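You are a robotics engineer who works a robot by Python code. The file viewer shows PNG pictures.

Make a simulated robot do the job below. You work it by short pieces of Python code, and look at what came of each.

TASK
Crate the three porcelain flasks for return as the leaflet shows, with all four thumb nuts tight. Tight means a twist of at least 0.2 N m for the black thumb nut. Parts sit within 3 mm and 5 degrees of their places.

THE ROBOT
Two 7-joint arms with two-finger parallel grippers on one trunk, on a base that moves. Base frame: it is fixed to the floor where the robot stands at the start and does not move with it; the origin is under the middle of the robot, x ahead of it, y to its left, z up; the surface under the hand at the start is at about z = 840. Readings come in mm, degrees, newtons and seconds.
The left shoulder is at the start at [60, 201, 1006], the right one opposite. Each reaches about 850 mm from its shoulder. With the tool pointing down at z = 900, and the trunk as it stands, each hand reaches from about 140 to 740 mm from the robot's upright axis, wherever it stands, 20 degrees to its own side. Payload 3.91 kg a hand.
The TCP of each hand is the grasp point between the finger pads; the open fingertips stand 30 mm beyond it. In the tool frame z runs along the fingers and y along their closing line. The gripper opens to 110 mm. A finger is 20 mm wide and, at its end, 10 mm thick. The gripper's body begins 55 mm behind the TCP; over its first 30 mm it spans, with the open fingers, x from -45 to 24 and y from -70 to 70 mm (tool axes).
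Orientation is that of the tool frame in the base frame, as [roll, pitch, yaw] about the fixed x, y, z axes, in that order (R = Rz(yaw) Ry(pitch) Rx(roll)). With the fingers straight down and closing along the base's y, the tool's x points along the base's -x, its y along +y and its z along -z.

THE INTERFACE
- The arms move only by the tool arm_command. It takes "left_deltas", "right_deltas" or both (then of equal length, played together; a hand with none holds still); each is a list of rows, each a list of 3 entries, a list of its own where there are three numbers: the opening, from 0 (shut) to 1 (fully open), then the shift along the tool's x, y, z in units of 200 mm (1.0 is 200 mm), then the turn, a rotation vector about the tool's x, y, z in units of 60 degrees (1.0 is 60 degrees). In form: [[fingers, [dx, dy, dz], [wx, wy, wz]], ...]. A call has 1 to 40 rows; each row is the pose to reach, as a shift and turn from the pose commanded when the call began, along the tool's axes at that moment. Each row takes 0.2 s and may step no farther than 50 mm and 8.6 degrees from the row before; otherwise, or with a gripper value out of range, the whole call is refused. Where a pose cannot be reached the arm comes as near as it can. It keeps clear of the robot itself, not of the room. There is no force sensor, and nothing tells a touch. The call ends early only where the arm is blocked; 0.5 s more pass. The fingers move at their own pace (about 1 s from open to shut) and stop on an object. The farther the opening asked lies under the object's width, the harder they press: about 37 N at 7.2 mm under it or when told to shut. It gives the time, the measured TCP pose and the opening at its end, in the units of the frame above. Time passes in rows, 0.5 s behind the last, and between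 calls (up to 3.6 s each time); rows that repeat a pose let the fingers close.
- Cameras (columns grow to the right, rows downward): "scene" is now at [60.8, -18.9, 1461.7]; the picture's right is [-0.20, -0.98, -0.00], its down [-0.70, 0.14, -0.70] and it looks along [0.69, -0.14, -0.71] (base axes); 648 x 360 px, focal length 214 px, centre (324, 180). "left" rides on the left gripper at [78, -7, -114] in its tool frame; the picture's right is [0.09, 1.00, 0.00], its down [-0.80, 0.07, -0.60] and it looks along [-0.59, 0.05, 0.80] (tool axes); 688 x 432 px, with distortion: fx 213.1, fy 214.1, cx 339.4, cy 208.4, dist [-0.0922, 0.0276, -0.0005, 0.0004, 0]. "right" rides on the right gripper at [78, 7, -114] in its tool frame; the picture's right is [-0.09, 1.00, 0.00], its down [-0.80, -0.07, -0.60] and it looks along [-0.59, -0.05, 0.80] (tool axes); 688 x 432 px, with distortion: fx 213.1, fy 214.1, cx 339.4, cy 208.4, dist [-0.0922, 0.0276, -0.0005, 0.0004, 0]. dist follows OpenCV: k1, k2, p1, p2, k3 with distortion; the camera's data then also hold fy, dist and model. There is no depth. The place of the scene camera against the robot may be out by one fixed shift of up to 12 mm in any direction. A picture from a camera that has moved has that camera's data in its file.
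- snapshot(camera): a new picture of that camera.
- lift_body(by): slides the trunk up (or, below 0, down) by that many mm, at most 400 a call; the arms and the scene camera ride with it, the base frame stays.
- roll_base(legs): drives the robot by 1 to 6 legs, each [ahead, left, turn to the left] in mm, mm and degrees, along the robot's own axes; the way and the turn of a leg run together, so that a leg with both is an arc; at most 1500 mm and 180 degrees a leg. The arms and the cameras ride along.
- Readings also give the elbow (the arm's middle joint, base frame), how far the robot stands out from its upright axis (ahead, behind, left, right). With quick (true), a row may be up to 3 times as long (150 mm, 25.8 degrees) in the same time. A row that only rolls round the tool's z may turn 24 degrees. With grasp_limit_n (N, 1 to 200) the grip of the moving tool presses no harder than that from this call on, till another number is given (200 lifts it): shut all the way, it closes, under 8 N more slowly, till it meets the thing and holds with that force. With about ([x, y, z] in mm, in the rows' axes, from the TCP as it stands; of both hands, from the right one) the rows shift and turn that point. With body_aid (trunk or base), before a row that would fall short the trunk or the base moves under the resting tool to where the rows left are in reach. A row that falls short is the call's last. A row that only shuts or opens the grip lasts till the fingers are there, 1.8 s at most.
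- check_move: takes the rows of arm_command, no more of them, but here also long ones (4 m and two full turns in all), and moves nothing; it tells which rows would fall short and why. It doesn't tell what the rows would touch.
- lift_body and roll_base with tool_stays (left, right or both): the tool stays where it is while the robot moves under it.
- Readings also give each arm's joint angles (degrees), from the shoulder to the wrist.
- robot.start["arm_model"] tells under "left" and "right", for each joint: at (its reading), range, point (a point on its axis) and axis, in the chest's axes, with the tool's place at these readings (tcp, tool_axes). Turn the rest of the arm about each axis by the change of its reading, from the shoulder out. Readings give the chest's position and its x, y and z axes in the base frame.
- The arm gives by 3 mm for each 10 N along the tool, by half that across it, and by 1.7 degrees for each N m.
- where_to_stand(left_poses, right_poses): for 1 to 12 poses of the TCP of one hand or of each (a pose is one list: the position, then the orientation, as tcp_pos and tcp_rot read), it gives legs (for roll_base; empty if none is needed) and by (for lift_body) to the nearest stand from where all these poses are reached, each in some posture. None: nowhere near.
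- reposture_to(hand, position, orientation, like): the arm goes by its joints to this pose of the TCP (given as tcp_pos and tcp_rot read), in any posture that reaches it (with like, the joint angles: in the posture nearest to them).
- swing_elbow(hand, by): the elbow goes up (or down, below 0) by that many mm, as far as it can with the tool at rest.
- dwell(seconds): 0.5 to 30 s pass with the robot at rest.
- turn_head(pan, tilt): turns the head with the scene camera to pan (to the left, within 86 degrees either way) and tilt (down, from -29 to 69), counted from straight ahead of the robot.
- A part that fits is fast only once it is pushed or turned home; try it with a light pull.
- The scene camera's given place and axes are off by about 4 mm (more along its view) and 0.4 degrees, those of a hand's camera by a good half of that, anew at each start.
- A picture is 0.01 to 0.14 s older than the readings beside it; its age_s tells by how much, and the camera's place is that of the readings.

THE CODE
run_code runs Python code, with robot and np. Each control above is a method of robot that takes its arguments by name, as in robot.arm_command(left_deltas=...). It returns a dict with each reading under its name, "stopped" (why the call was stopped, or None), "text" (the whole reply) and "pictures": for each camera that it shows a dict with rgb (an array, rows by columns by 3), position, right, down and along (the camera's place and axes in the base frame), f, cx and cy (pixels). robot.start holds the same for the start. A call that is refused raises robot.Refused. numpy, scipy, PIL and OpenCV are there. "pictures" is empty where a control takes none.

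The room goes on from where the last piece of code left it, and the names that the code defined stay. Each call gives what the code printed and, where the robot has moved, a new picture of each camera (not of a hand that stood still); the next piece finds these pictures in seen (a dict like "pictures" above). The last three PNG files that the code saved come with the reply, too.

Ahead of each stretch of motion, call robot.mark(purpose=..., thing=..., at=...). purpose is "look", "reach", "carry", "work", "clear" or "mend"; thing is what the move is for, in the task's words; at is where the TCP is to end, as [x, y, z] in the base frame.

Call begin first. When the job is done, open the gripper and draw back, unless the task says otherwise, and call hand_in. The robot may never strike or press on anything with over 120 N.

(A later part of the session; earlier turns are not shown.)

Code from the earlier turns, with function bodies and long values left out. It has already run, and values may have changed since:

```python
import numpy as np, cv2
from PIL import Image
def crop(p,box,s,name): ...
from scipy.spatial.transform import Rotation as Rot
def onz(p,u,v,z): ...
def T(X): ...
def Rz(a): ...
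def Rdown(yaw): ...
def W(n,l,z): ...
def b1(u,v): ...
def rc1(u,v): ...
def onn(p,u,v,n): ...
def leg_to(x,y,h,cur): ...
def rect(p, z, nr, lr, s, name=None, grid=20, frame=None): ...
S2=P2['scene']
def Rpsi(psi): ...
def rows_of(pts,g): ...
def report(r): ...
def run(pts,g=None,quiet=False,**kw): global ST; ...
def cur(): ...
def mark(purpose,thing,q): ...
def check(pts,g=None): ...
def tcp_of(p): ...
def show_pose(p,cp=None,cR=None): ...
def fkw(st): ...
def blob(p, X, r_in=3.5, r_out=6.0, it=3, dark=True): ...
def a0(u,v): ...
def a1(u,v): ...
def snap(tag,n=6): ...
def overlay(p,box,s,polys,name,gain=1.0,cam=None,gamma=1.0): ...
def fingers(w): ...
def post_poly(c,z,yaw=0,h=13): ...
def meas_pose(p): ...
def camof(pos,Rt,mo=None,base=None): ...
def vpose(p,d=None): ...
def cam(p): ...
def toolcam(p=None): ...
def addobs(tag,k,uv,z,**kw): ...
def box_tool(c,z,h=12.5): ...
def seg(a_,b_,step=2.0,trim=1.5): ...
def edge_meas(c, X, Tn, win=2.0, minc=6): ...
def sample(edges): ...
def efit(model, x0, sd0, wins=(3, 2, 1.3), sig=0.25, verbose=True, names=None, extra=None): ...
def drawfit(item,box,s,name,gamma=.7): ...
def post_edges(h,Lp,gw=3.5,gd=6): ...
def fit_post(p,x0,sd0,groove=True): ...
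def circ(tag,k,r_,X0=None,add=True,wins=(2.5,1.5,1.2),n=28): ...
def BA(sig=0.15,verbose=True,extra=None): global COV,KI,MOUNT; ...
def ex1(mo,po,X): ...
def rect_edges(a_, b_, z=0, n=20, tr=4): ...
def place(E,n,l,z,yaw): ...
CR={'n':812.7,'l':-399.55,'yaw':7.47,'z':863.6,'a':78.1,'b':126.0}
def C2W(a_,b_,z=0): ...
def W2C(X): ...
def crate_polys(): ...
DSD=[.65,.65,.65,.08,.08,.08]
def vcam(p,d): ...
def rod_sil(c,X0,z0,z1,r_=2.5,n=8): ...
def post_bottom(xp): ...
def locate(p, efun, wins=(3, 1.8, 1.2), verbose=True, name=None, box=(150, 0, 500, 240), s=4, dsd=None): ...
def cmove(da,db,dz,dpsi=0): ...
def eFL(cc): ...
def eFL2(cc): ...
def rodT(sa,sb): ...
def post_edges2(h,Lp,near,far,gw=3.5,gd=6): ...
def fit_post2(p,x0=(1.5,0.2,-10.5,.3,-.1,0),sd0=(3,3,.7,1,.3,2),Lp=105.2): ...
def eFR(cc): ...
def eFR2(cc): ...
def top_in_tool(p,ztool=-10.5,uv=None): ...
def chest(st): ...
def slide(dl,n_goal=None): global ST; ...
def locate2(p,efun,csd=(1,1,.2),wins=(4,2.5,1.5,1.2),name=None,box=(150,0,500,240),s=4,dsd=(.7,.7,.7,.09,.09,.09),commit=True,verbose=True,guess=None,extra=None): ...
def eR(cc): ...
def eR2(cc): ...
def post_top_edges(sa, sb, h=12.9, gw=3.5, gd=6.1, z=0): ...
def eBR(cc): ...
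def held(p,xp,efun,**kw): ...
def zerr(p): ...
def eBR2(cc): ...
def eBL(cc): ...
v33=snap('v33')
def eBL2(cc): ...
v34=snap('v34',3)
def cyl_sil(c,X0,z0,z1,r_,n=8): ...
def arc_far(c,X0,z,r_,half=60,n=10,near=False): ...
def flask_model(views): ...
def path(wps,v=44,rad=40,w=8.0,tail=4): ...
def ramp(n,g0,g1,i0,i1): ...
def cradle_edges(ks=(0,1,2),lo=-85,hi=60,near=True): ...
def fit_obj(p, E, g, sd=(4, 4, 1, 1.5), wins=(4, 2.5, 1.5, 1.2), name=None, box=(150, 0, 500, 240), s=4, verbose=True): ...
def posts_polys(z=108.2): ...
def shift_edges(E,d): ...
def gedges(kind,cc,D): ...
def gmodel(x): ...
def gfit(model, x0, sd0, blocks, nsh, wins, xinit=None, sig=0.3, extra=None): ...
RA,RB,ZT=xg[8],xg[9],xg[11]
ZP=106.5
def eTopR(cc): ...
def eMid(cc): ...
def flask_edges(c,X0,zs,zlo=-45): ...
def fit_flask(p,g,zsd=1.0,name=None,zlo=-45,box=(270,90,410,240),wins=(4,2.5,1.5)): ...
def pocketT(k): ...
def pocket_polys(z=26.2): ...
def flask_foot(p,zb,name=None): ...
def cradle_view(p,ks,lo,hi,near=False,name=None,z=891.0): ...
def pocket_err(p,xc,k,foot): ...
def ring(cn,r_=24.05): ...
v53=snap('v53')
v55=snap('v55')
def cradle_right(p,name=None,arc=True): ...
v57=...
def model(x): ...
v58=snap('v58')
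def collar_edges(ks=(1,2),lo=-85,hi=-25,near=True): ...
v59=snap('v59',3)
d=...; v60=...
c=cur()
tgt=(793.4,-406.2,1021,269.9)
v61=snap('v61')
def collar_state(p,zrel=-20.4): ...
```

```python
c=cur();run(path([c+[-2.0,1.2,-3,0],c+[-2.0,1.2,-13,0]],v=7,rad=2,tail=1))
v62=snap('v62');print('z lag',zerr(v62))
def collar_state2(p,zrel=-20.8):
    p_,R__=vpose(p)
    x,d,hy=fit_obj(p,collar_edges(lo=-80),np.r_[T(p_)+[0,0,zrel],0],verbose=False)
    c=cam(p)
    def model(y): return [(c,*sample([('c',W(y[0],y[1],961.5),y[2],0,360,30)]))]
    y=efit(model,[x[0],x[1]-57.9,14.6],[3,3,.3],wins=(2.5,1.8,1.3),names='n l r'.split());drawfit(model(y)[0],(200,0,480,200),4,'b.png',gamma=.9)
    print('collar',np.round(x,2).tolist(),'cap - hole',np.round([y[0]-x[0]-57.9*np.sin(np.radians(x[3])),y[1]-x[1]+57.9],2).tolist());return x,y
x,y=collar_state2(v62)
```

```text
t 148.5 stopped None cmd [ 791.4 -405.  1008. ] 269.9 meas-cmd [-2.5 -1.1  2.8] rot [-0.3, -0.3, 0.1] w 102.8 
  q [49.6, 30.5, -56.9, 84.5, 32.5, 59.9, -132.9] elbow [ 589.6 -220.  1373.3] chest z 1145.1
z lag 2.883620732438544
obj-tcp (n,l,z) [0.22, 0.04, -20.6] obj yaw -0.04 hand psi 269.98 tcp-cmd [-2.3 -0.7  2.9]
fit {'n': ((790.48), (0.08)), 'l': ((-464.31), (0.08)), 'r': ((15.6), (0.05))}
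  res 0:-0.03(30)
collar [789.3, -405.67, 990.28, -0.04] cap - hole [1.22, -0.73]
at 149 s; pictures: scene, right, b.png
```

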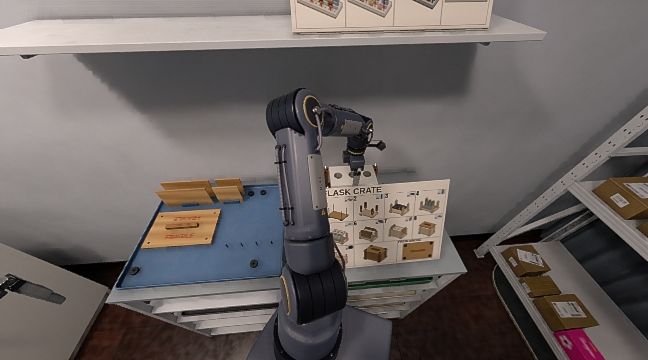

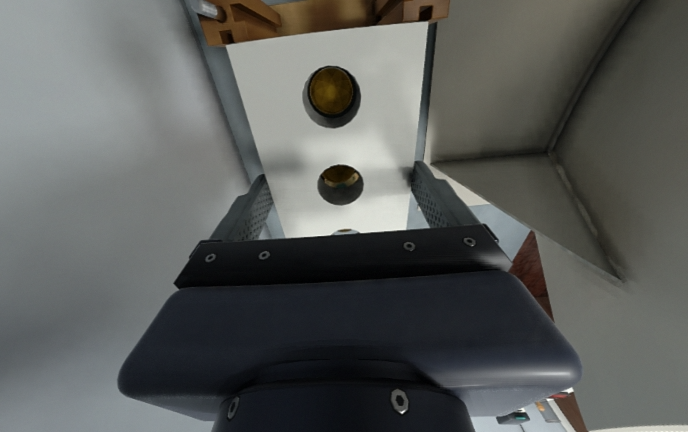

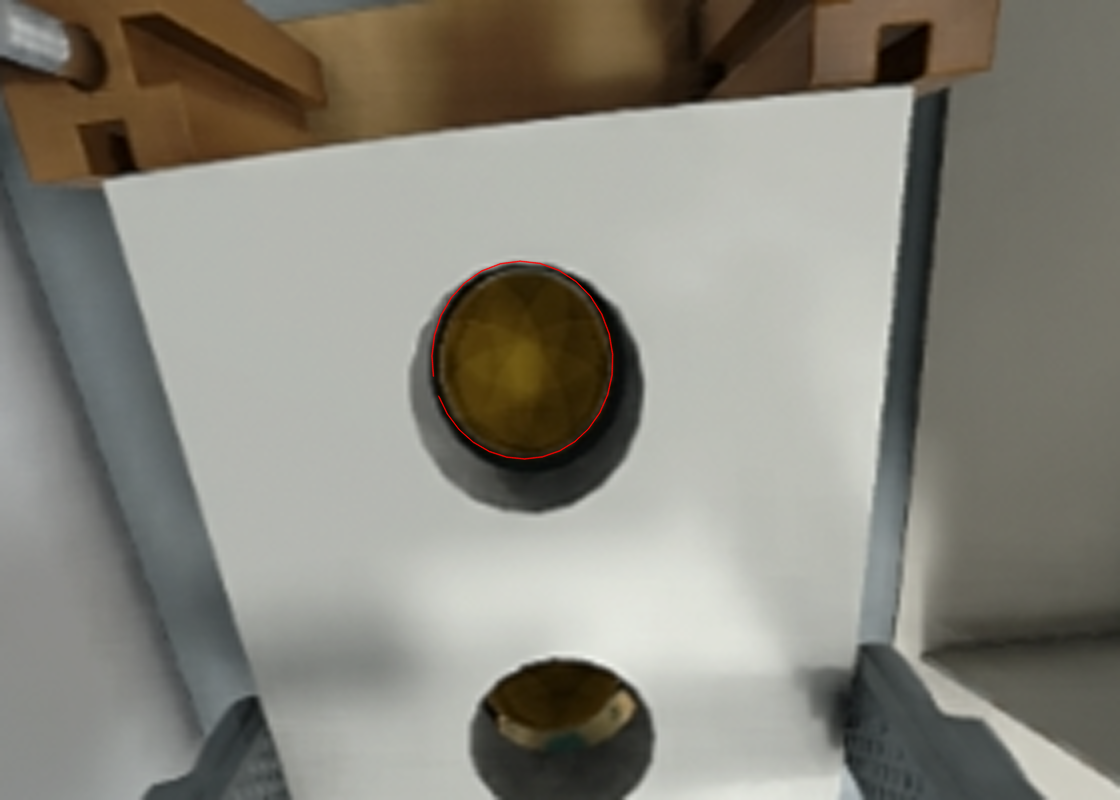

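```python
c=cur();run(path([c+[1.0,-0.3,-2,0],c+[1.0,-0.3,-16,0]],v=6,rad=1,tail=1))
v63=snap('v63');print('z lag',zerr(v63))
x,y=collar_state2(v63)
def fit_tool6(p,E,x0,sd0,name=None,box=(160,0,520,240),s=3,wins=(3,2,1.3)):
    c=toolcam(p);X,Tn,ID=sample(E)
    def model(x):
        Rp=Rot.from_rotvec(np.radians(x[3:6])).as_matrix();return [(c,X@Rp.T+x[:3],Tn@Rp.T,ID)]
    x=efit(model,x0,sd0,names='x y z rx ry rz'.split(),wins=wins)
    if name: drawfit(model(x)[0],box,s,name)
    return x
Ec=[('s',(25,52.2,0),(80,52.2,0),20),('s',(25,-52.2,0),(80,-52.2,0),20),('s',(89.9,-48,0),(89.9,48,0),20),('c',(0,0,0),16.7,0,360,24),('c',(57.9,0,0),16.7,0,360,24)]
for p in (v60,v62,v63): fit_tool6(p,Ec,[0,0,20.6,0,0,0],[2,2,2,3,3,2])
```

```text
t 149.6 stopped None cmd [ 792.4 -405.3  992. ] 269.9 meas-cmd [-2.6 -2.7  1.1] rot [-0.3, -0.3, 0.1] w 102.8 
  q [51.3, 32.4, -55.3, 84.6, 33.9, 58.1, -133.7] elbow [ 598.6 -222.7 1363.5] chest z 1145.1
z lag 1.9507717417109234
obj-tcp (n,l,z) [0.26, 0.04, -20.57] obj yaw -0.1 hand psi 269.95 tcp-cmd [-2.4 -1.5  2. ]
fit {'n': ((789.62), (0.08)), 'l': ((-465.34), (0.06)), 'r': ((15.88), (0.05))}
  res 0:0.10(29)
collar [790.3, -406.71, 973.38, -0.1] cap - hole [-0.58, -0.72]
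fit {'x': ((-0.11), (0.03)), 'y': ((-0.06), (0.05)), 'z': ((20.0), (0.11)), 'rx': ((1.14), (0.15)), 'ry': ((-0.72), (0.12)), 'rz': ((0.02), (0.04))}
  res 0:0.00(20) 1:0.01(20) 2:-0.00(20) 3:0.03(24) 4:0.01(24)
fit {'x': ((-0.11), (0.03)), 'y': ((-0.06), (0.06)), 'z': ((20.01), (0.11)), 'rx': ((0.85), (0.16)), 'ry': ((-0.85), (0.12)), 'rz': ((-0.01), (0.04))}
  res 0:0.12(20) 1:-0.09(20) 2:0.11(20) 3:-0.04(24) 4:0.16(24)
fit {'x': ((-0.11), (0.03)), 'y': ((-0.08), (0.05)), 'z': ((20.08), (0.11)), 'rx': ((0.86), (0.15)), 'ry': ((-0.8), (0.12)), 'rz': ((0.0), (0.04))}
  res 0:0.12(20) 1:-0.08(20) 2:0.07(20) 3:-0.05(24) 4:0.12(24)
at 150 s; pictures: scene, right, b.png
```

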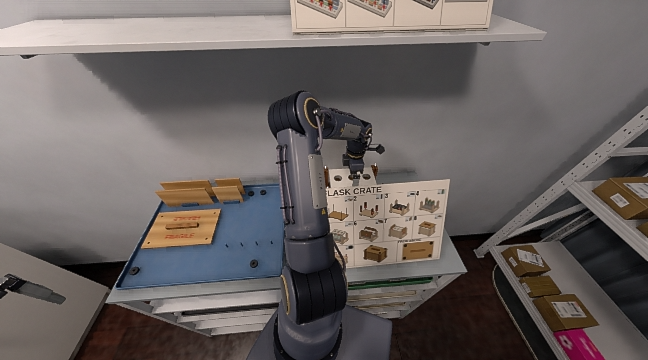

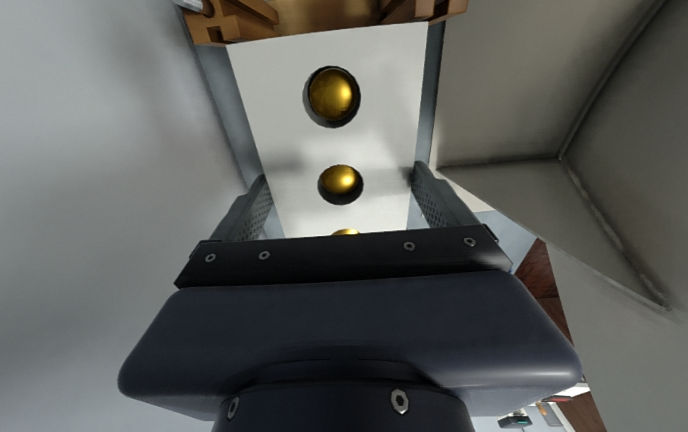

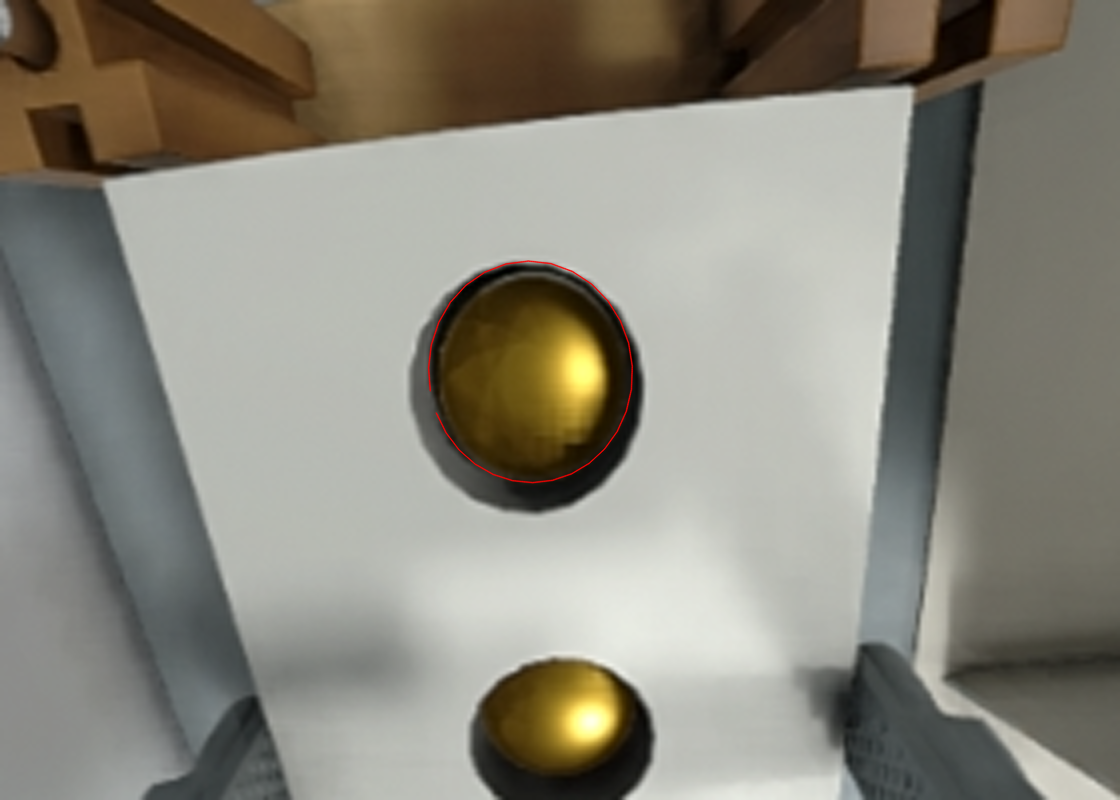

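```python
c=cur();run(path([c+[0,0,-7.5,0]],v=5,tail=1))
v64=snap('v64',3);print('z lag',zerr(v64));fit_tool6(v64,Ec,[0,0,20.6,0,0,0],[2,2,2,3,3,2])
mark('clear','white foam collar',cur()+[0,0,70,0])
run([cur()],[1.0])
v65=snap('v65');fit_tool6(v65,Ec,[0,0,20.6,0,0,0],[2,2,2,3,3,2])
x,d,hy=fit_obj(v65,collar_edges(lo=-80),np.r_[T(vpose(v65)[0])+[0,0,-20],0],name='a.png',box=(140,0,520,240),s=4)
```

```text
t 150.4 stopped None cmd [ 792.4 -405.3  984.5] 269.9 meas-cmd [-2.6 -0.5  2.5] rot [-0.3, -0.3, 0.0] w 102.8 
  q [51.6, 33.0, -54.6, 85.0, 34.4, 57.2, -133.9] elbow [ 600.1 -224.8 1363.9] chest z 1145.3
z lag 2.3008061074809802
fit {'x': ((-0.11), (0.03)), 'y': ((-0.08), (0.05)), 'z': ((20.08), (0.11)), 'rx': ((0.86), (0.15)), 'ry': ((-0.81), (0.12)), 'rz': ((-0.0), (0.04))}
  res 0:0.11(20) 1:-0.08(20) 2:0.07(20) 3:-0.06(24) 4:0.14(24)
t 151.3 stopped None cmd [ 792.4 -405.3  984.5] 269.9 meas-cmd [-3.7 -1.1  0.4] rot [-0.4, -0.3, 0.0] w 110.0 
  q [51.8, 33.1, -54.5, 85.1, 34.5, 57.0, -134.0] elbow [ 600.  -222.5 1358.8] chest z 1145.1
fit {'x': ((-0.56), (0.03)), 'y': ((-0.54), (0.05)), 'z': ((17.8), (0.11)), 'rx': ((0.09), (0.15)), 'ry': ((-0.86), (0.13)), 'rz': ((-0.06), (0.04))}
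  res 0:0.14(20) 1:-0.09(20) 2:0.10(20) 3:-0.09(24) 4:0.13(24)
fit {'n': ((789.81), (0.05)), 'l': ((-405.22), (0.02)), 'z': ((966.15), (0.07)), 'yaw': ((-0.04), (0.04))}
  res 0:0.09(20) 1:-0.10(20) 2:-0.02(20) 3:-0.38(21) 4:-0.86(22)
obj-tcp (n,l,z) [0.36, 0.47, -18.41] obj yaw -0.04 hand psi 269.9 tcp-cmd [-2.9 -0.4  0.1]
at 151 s; pictures: scene, right, a.png
```

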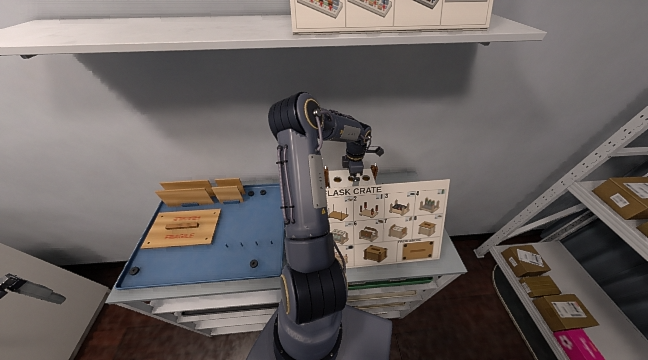

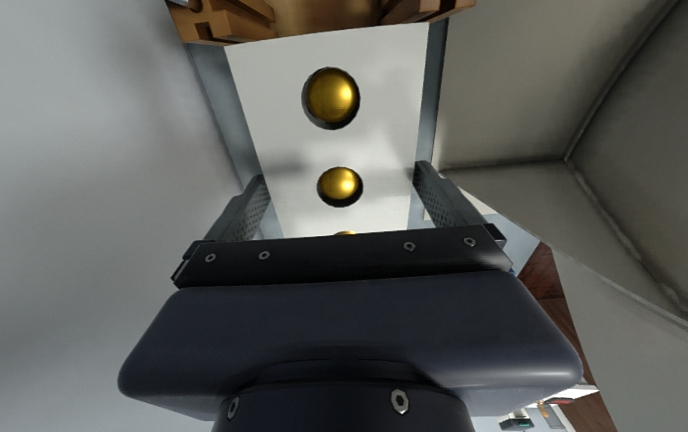

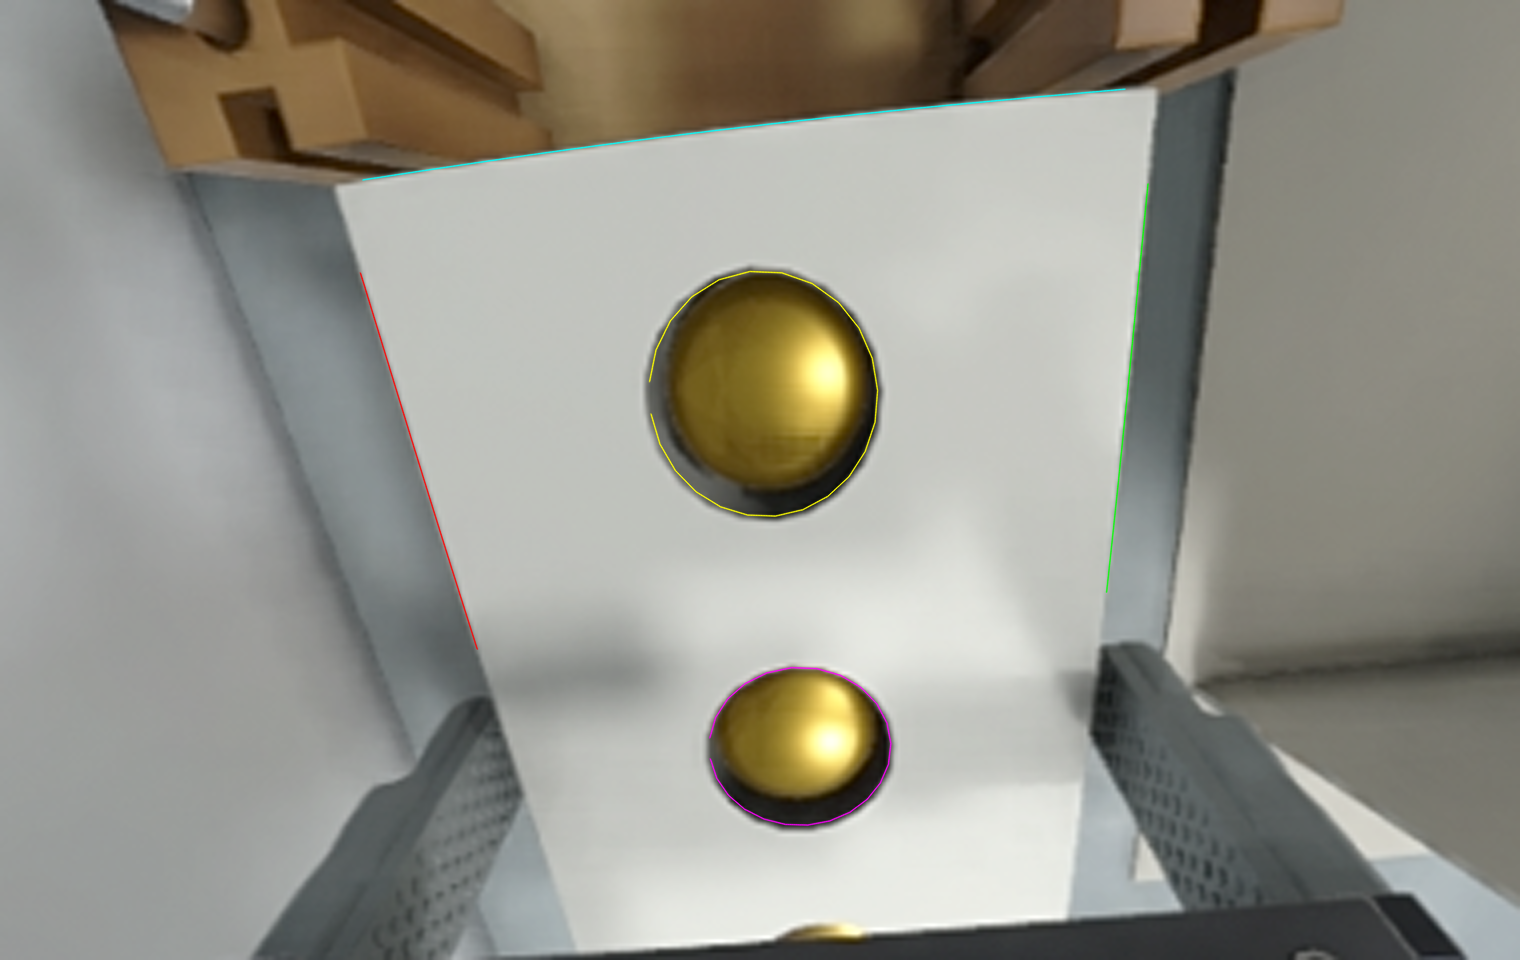

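```python
print('cabinet',T(onz(S2,125,292,0)))
c=cur()
mark('reach','long wall panel',(802.5,286,966))
pts=path([(c[0],c[1],1050,c[3]),(c[0],c[1]+50,1058,c[3])],rad=30,tail=1)
run(pts,ramp(len(pts),1,0.8,2,len(pts)-1))
v66=snap('v66',3)
slide(170,n_goal=133.5)
c=cur();tgt=(805.0,286,1000,270)
print(check([np.array(x) for x in [(805,286,1030,270),(805,286,964,270),(850,286,964,270),(850,286,1010,270),(800,250,1080,270),(850,-406,1105,270),(850,-406,990,270)]]))
pts=path([(805,286,1045,270),tgt],rad=35)
run(pts,ramp(len(pts),0.8,0.3,0,6))
v67=snap('v67');show_pose(v67)
crop(v67,(200,0,480,240),5,'a.png')
```

```text
cabinet [ 751.5 1146.7    0. ]
t 153.0 stopped None cmd [ 792.4 -355.3 1058. ] 269.9 meas-cmd [-3.  -0.5  3.9] rot [-0.4, -0.2, 0.0] w 90.2 
  q [35.8, 24.8, -63.4, 85.3, 25.6, 63.9, -123.0] elbow [ 553.7 -206.9 1403.4] chest z 1144.4
chest [ 133.2 -215.8 1144.4] -> [ 134.4  -52.  1146. ] heading 54.34 54.25
t 155.1 stopped None cmd [ 793.4 -192.5 1058. ] 269.81 meas-cmd [-3.5 -0.   3. ] rot [0.0, -0.1, np.float64(-0.01)] w 87.8 
  q [35.6, 24.7, -63.4, 85.5, 25.6, 63.5, -122.9] elbow [ 552.9  -39.  1407.2] chest z 1146.0
every row is in reach
t 158.3 stopped None cmd [ 805.  286. 1000.] 270.0 meas-cmd [-4.5 -0.8  1.2] rot [-0.2, -0.3, 0.0] w 32.8 
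  q [4.6, 59.2, -56.5, 51.4, 31.1, 73.2, -65.4] elbow [ 527.1  158.5 1300.9] chest z 1144.9
cam-derived tcp-cmd [-1.8  0.8  1.9] rotvec(n,l,z) [-0.31, 0.25, -0.1]
at 158 s; pictures: scene, right, left, a.png
```

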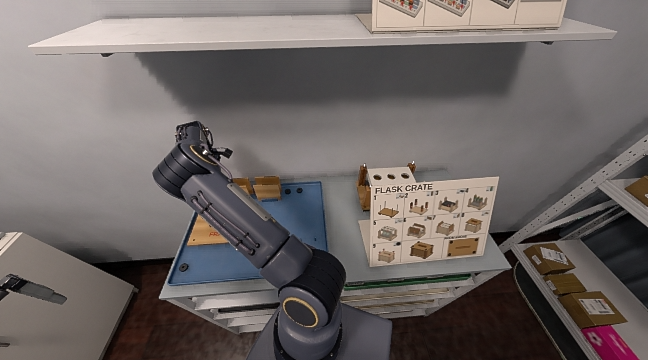

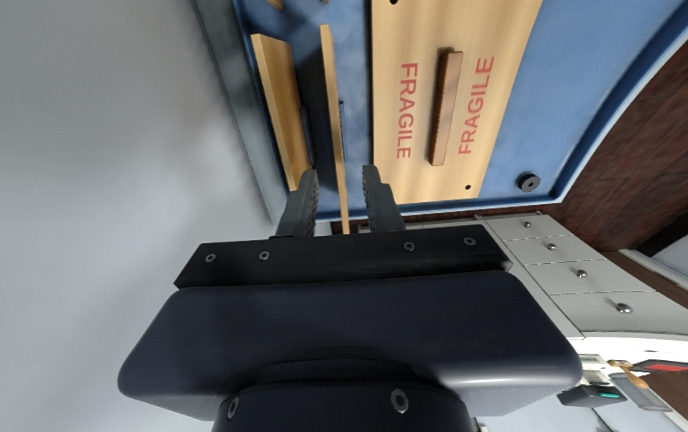

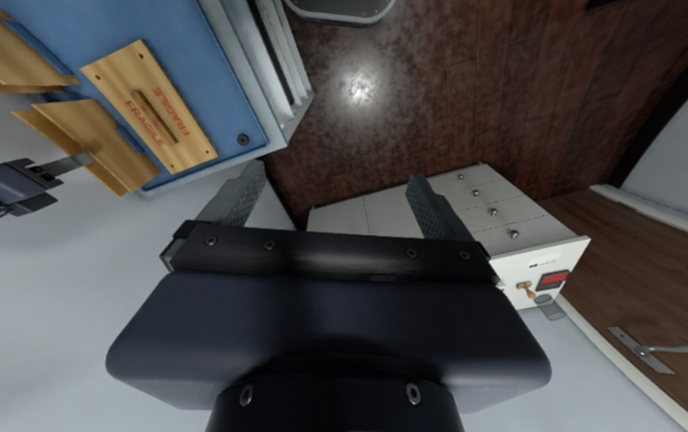

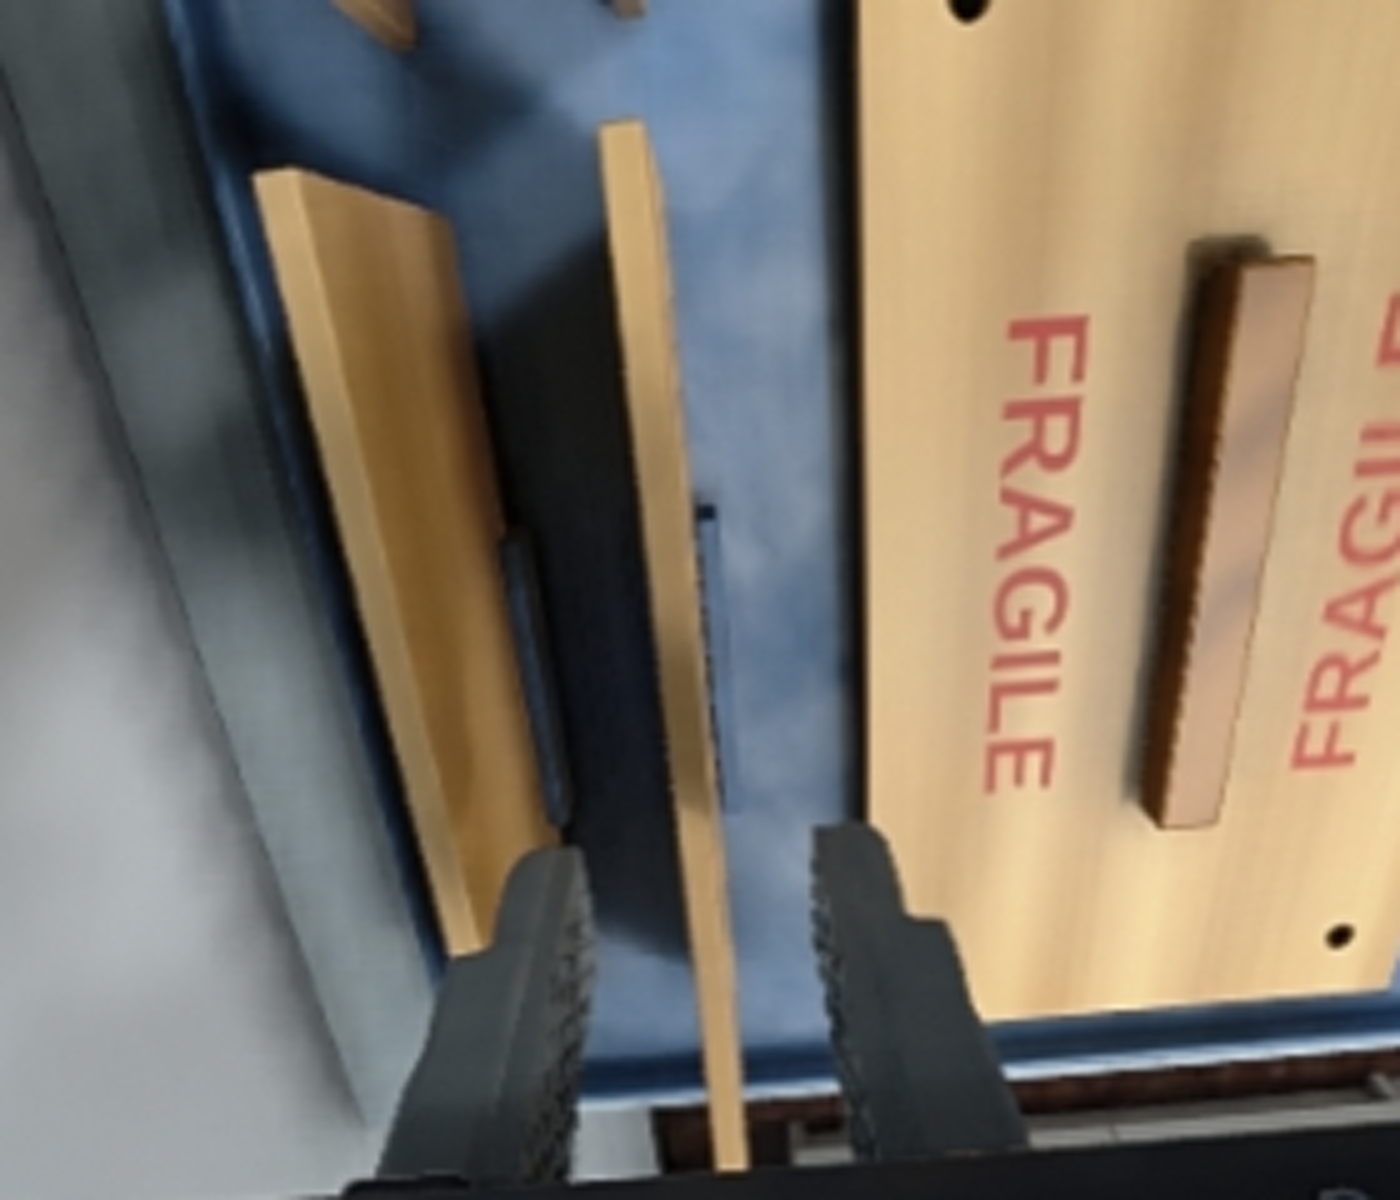

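```python
def panel_poly(n,l0,l1,zt,t=5,zb=843):
    return [[W(n-t/2,l0,zb),W(n-t/2,l0,zt),W(n-t/2,l1,zt),W(n-t/2,l1,zb),W(n-t/2,l0,zb)],[W(n-t/2,l0,zt),W(n+t/2,l0,zt),W(n+t/2,l1,zt),W(n-t/2,l1,zt)]]
pl=panel_poly(802.5,188,383,948)+panel_poly(847.5,188,383,948)
overlay(cam(v53),(0,180,220,360),5,pl,'a.png');overlay(cam(v58),(0,100,220,380),4,pl,'b.png');overlay(cam(v67),(230,10,400,240),5,pl,'c.png')
```

```text
at 158 s; pictures: a.png, b.png, c.png
```

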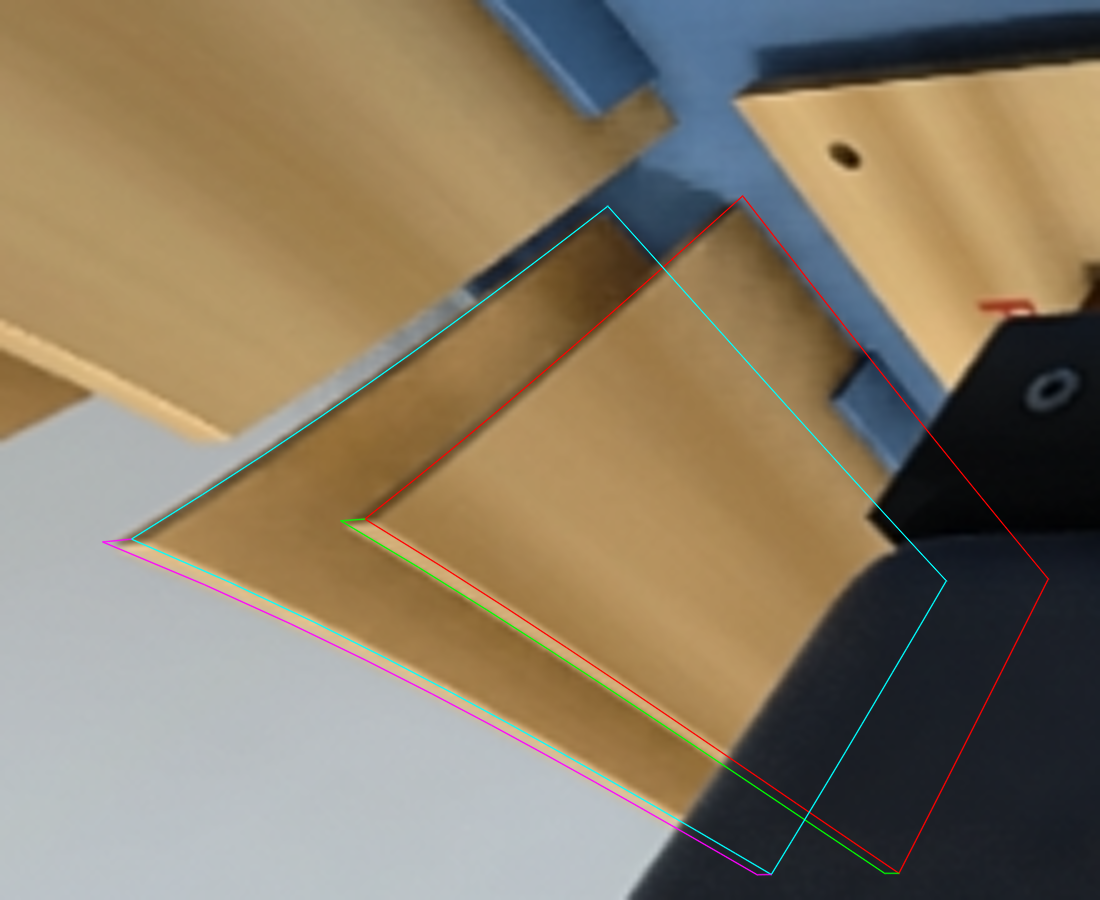

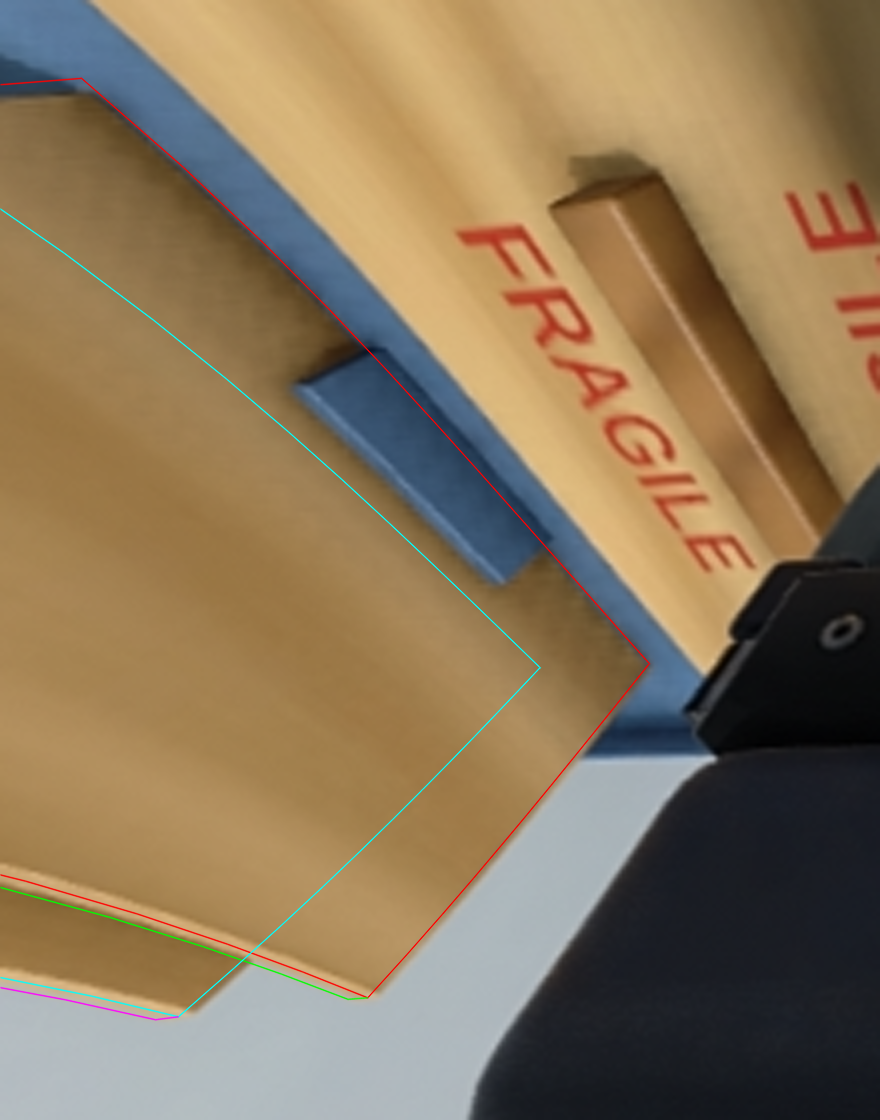

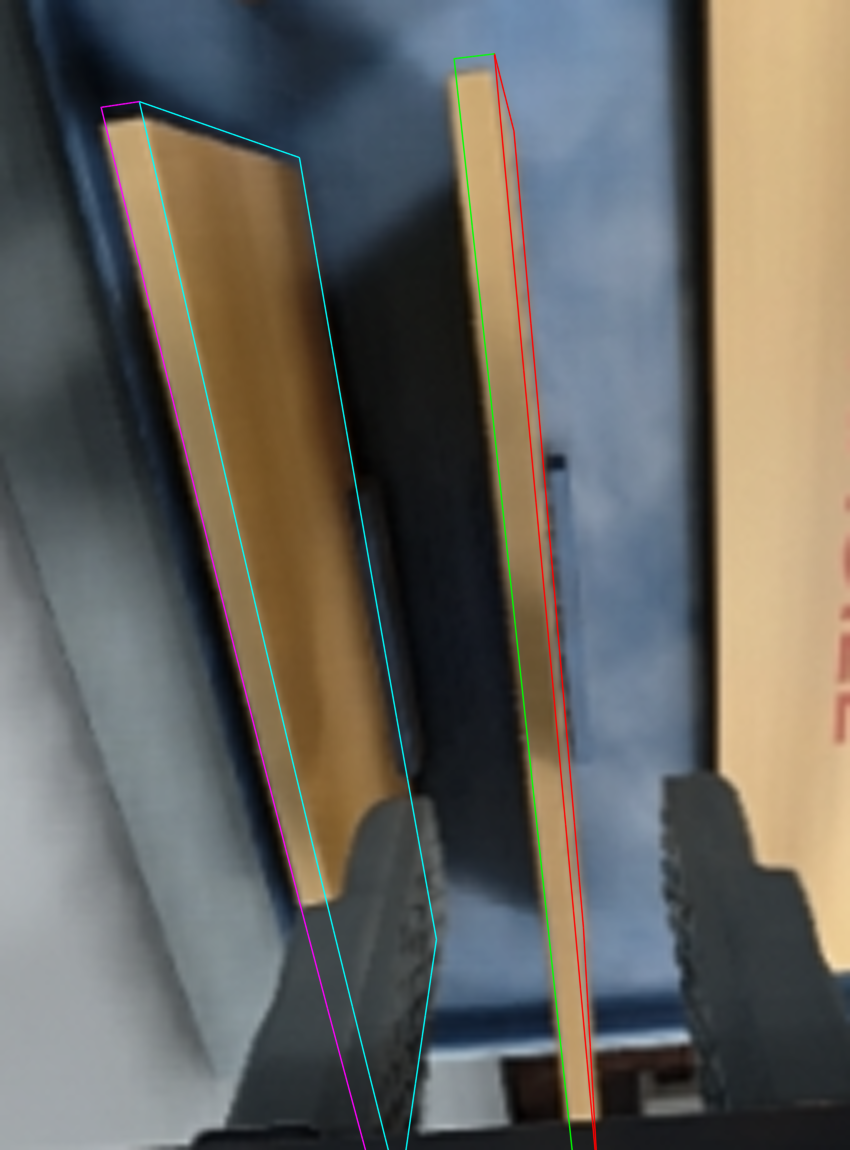

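```python
def model(x):
    n,l0,l1,zt,t,zb,yaw,n2,l02=x[:9];nf=lambda l:n-t/2-np.radians(yaw)*(l-286);out=[]
    sets=[(v53,[('s',W(nf(200),200,zt),W(nf(290),290,zt),14),('s',W(nf(200)+t,200,zt),W(nf(290)+t,290,zt),14),('s',W(nf(l0),l0,zb+8),W(nf(l0),l0,zt-6),14),('s',W(nf(195),195,zb),W(nf(245),245,zb),8)]),
          (v58,[('s',W(nf(l1),l1,zb+25),W(nf(l1),l1,zt-5),16),('s',W(nf(310),310,zt),W(nf(378),378,zt),12),('s',W(nf(l0),l0,zb+3),W(nf(l0),l0,zb+17),6),('s',W(nf(195),195,zb),W(nf(245),245,zb),8),('s',W(nf(330),330,zb),W(nf(378),378,zb),8)]),
          (v67,[('s',W(nf(195)+t,195,zt),W(nf(350)+t,350,zt),30),('s',W(nf(l0)+1,l0,zt),W(nf(l0)+t-1,l0,zt),5),('s',W(nf(320),320,zt),W(nf(355),355,zt),8),
                ('s',W(n2+t/2,195,zt),W(n2+t/2,300,zt),20),('s',W(n2-t/2,195,zt),W(n2-t/2,300,zt),20),('s',W(n2-t/2+1,l02,zt),W(n2+t/2-1,l02,zt),5)])]
    for i,(p,E) in enumerate(sets): out.append((vcam(p,x[9+6*i:15+6*i]),*sample(E)))
    return out
xk=efit(model,np.r_[802.7,190.5,384,947,6,843,0,847,190.5,np.zeros(18)],np.r_[3,3,3,4,1,2,.5,3,3,np.tile(DSD,3)],wins=(3,2,1.3),names='n l0 l1 zt t zb yaw n2 l02'.split()+list(range(18)),verbose=False)
print(np.round(xk[:9],2).tolist(),'len',xk[2]-xk[1],'h',xk[3]-xk[5]);print(np.round(xk[9:].reshape(3,6),2).tolist())
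m=model(xk);drawfit(m[1],(0,100,220,380),3,'b.png');drawfit(m[2],(230,10,400,240),4,'c.png')
v67['d']=xk[21:27];print(T(vpose(v67)[0]))
```

```text
[802.58, 189.8, 383.4, 947.05, 6.21, 843.55, 0.19, 847.65, 189.59] len 193.60240183378295 h 103.5053457154271
[[-0.15, 0.3, -0.22, 0.06, 0.07, 0.02], [0.03, -0.41, -0.05, -0.02, -0.02, -0.04], [0.12, 0.19, 0.21, 0.01, -0.02, -0.19]]
[ 801.9  286.2 1001.7]
at 158 s; pictures: b.png, c.png
```

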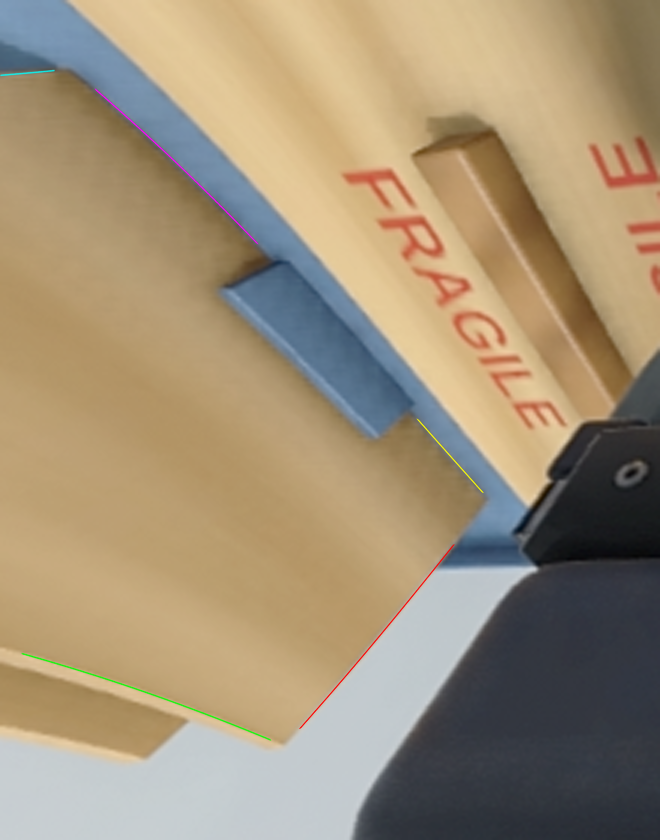

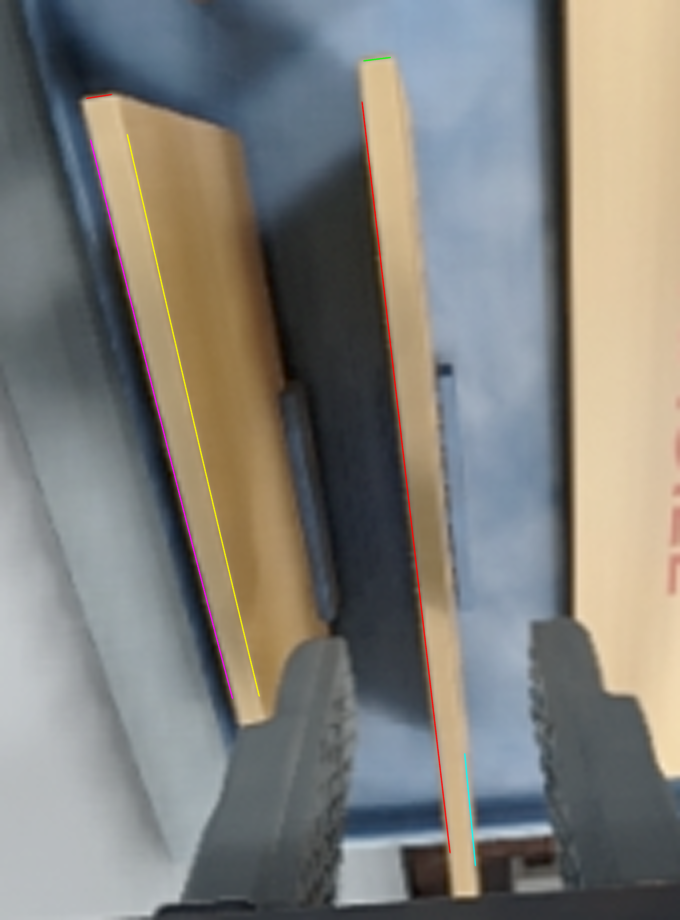

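```python
def cframe(): return (W(CR['n'],CR['l'],0),Rz(CR['yaw']-13)[:,0],Rz(CR['yaw']-13)[:,1])
ims=[]
for p,sa,sb in [(v55,-1,-1),(v55,1,-1),(v33,-1,1),(v34,1,1)]:
    ims.append(rect(cam(p),CR['z']+ZP,(sa*RA-18,sa*RA+18),(sb*RB-18,sb*RB+18),14,grid=5,frame=cframe()))
Image.fromarray(np.vstack([np.hstack([ims[3],ims[1]]),np.hstack([ims[2],ims[0]])])).save('a.png')
crop(v57,(150,100,270,200),9,'b.png');crop(v57,(400,80,520,180),9,'c.png')
```

```text
at 158 s; pictures: a.png, b.png, c.png
```

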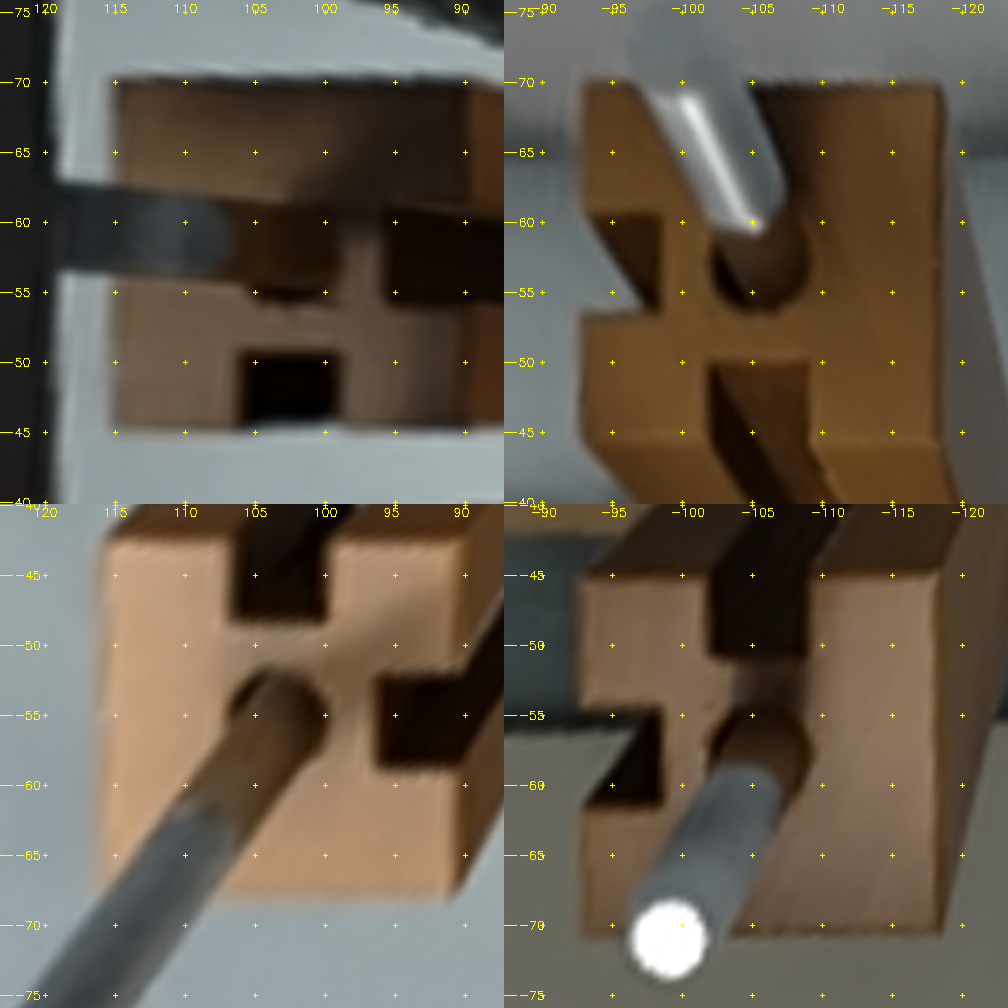

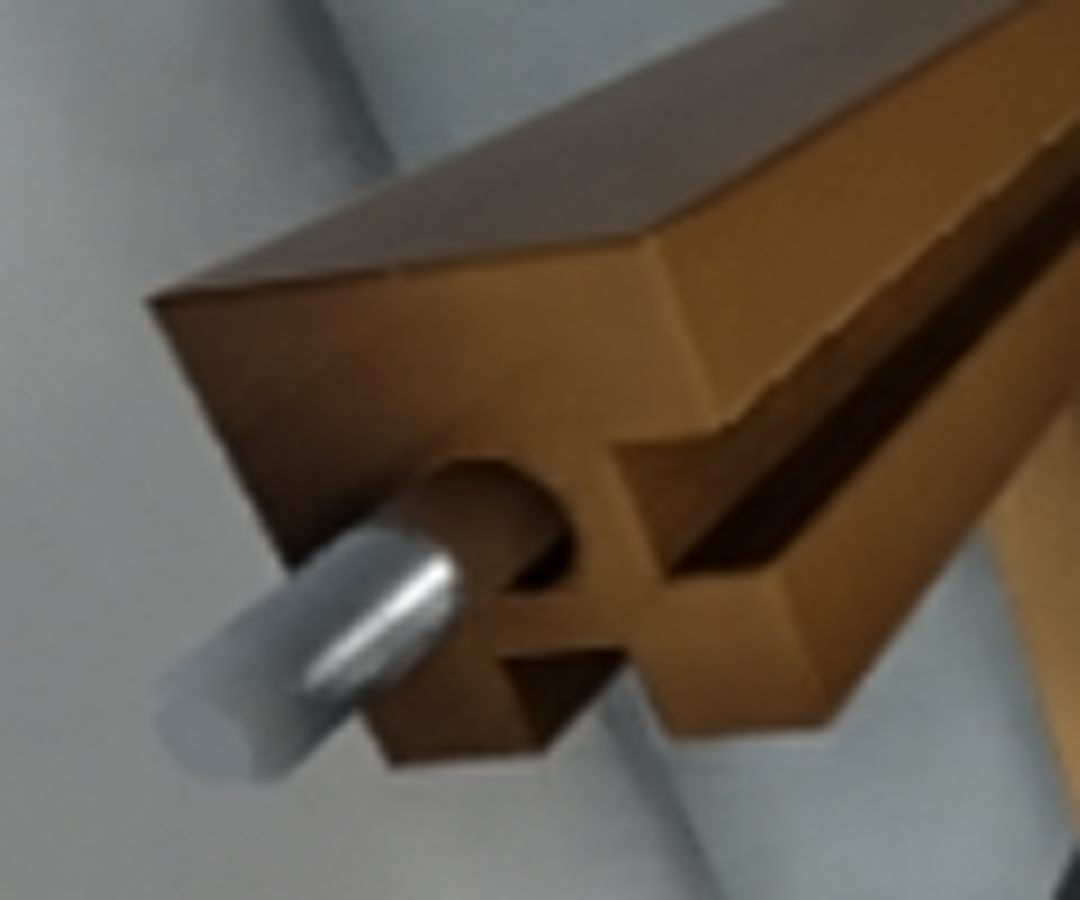

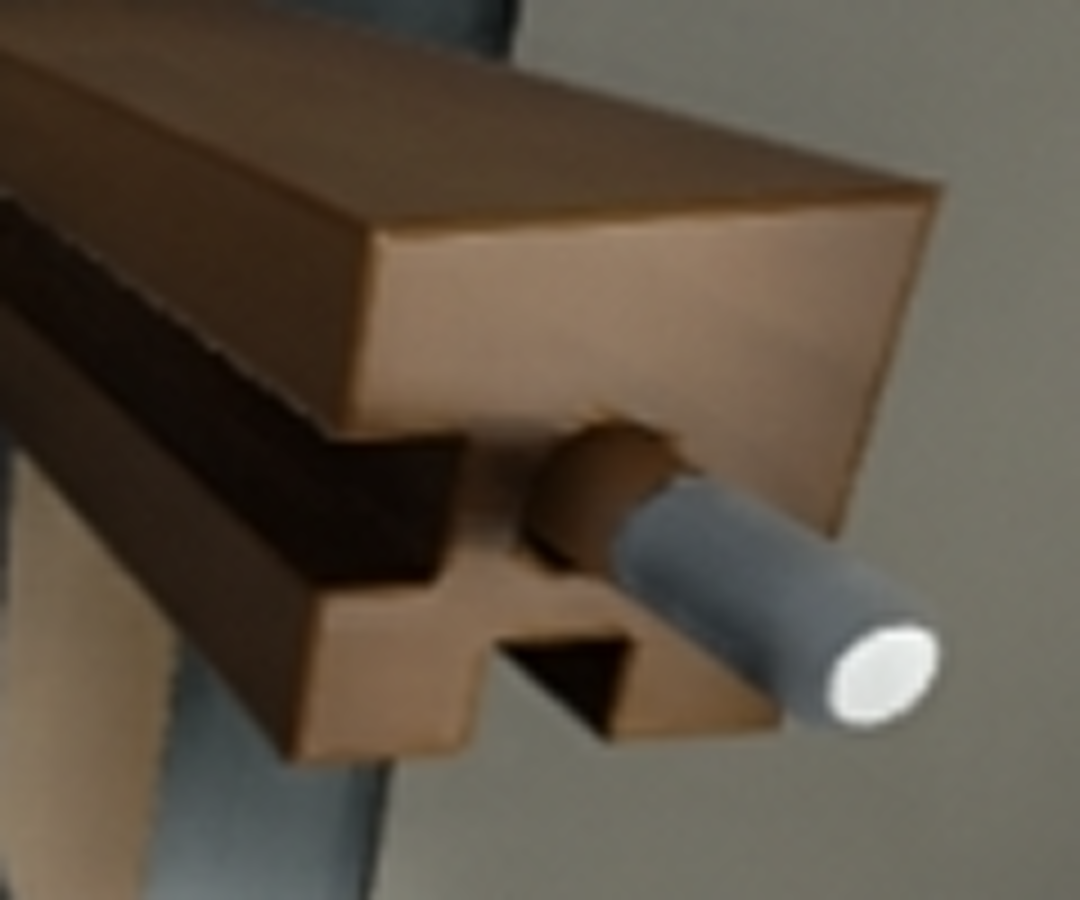

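```python
c=cur();pts=path([c+[0.5,0.4,-36.5,0.2]],v=16,tail=2)
run(pts,ramp(len(pts),0.3,0.16,0,len(pts)-1),quiet=True)
run([cur()],[0.0],grasp_limit_n=30)
v68=snap('v68');show_pose(v68)
def panel_tool(x0,zt,half=96.8,t=6.0,h=103.8):
    return [[(x0+half,t/2,zt),(x0+half,-t/2,zt),(x0-half,-t/2,zt),(x0-half,t/2,zt),(x0+half,t/2,zt),(x0+half,t/2,zt+h),(x0-half,t/2,zt+h)]]
overlay(v68,(280,0,400,240),5,panel_tool(0,18),'a.png',cam=toolcam(),gamma=.8)
```

```text
t 160.7 stopped None cmd [805.5 286.4 963.5] 270.2 meas-cmd [-1.4  1.6  2.9] rot [-0.2, -0.3, -0.2] w 4.9 
  q [6.5, 62.2, -54.5, 51.4, 31.7, 69.7, -65.6] elbow [ 533.4  166.2 1283.4] chest z 1144.9
cam-derived tcp-cmd [-2.4  1.3  1.6] rotvec(n,l,z) [-0.3, 0.24, -0.27]
at 161 s; pictures: scene, right, a.png
```

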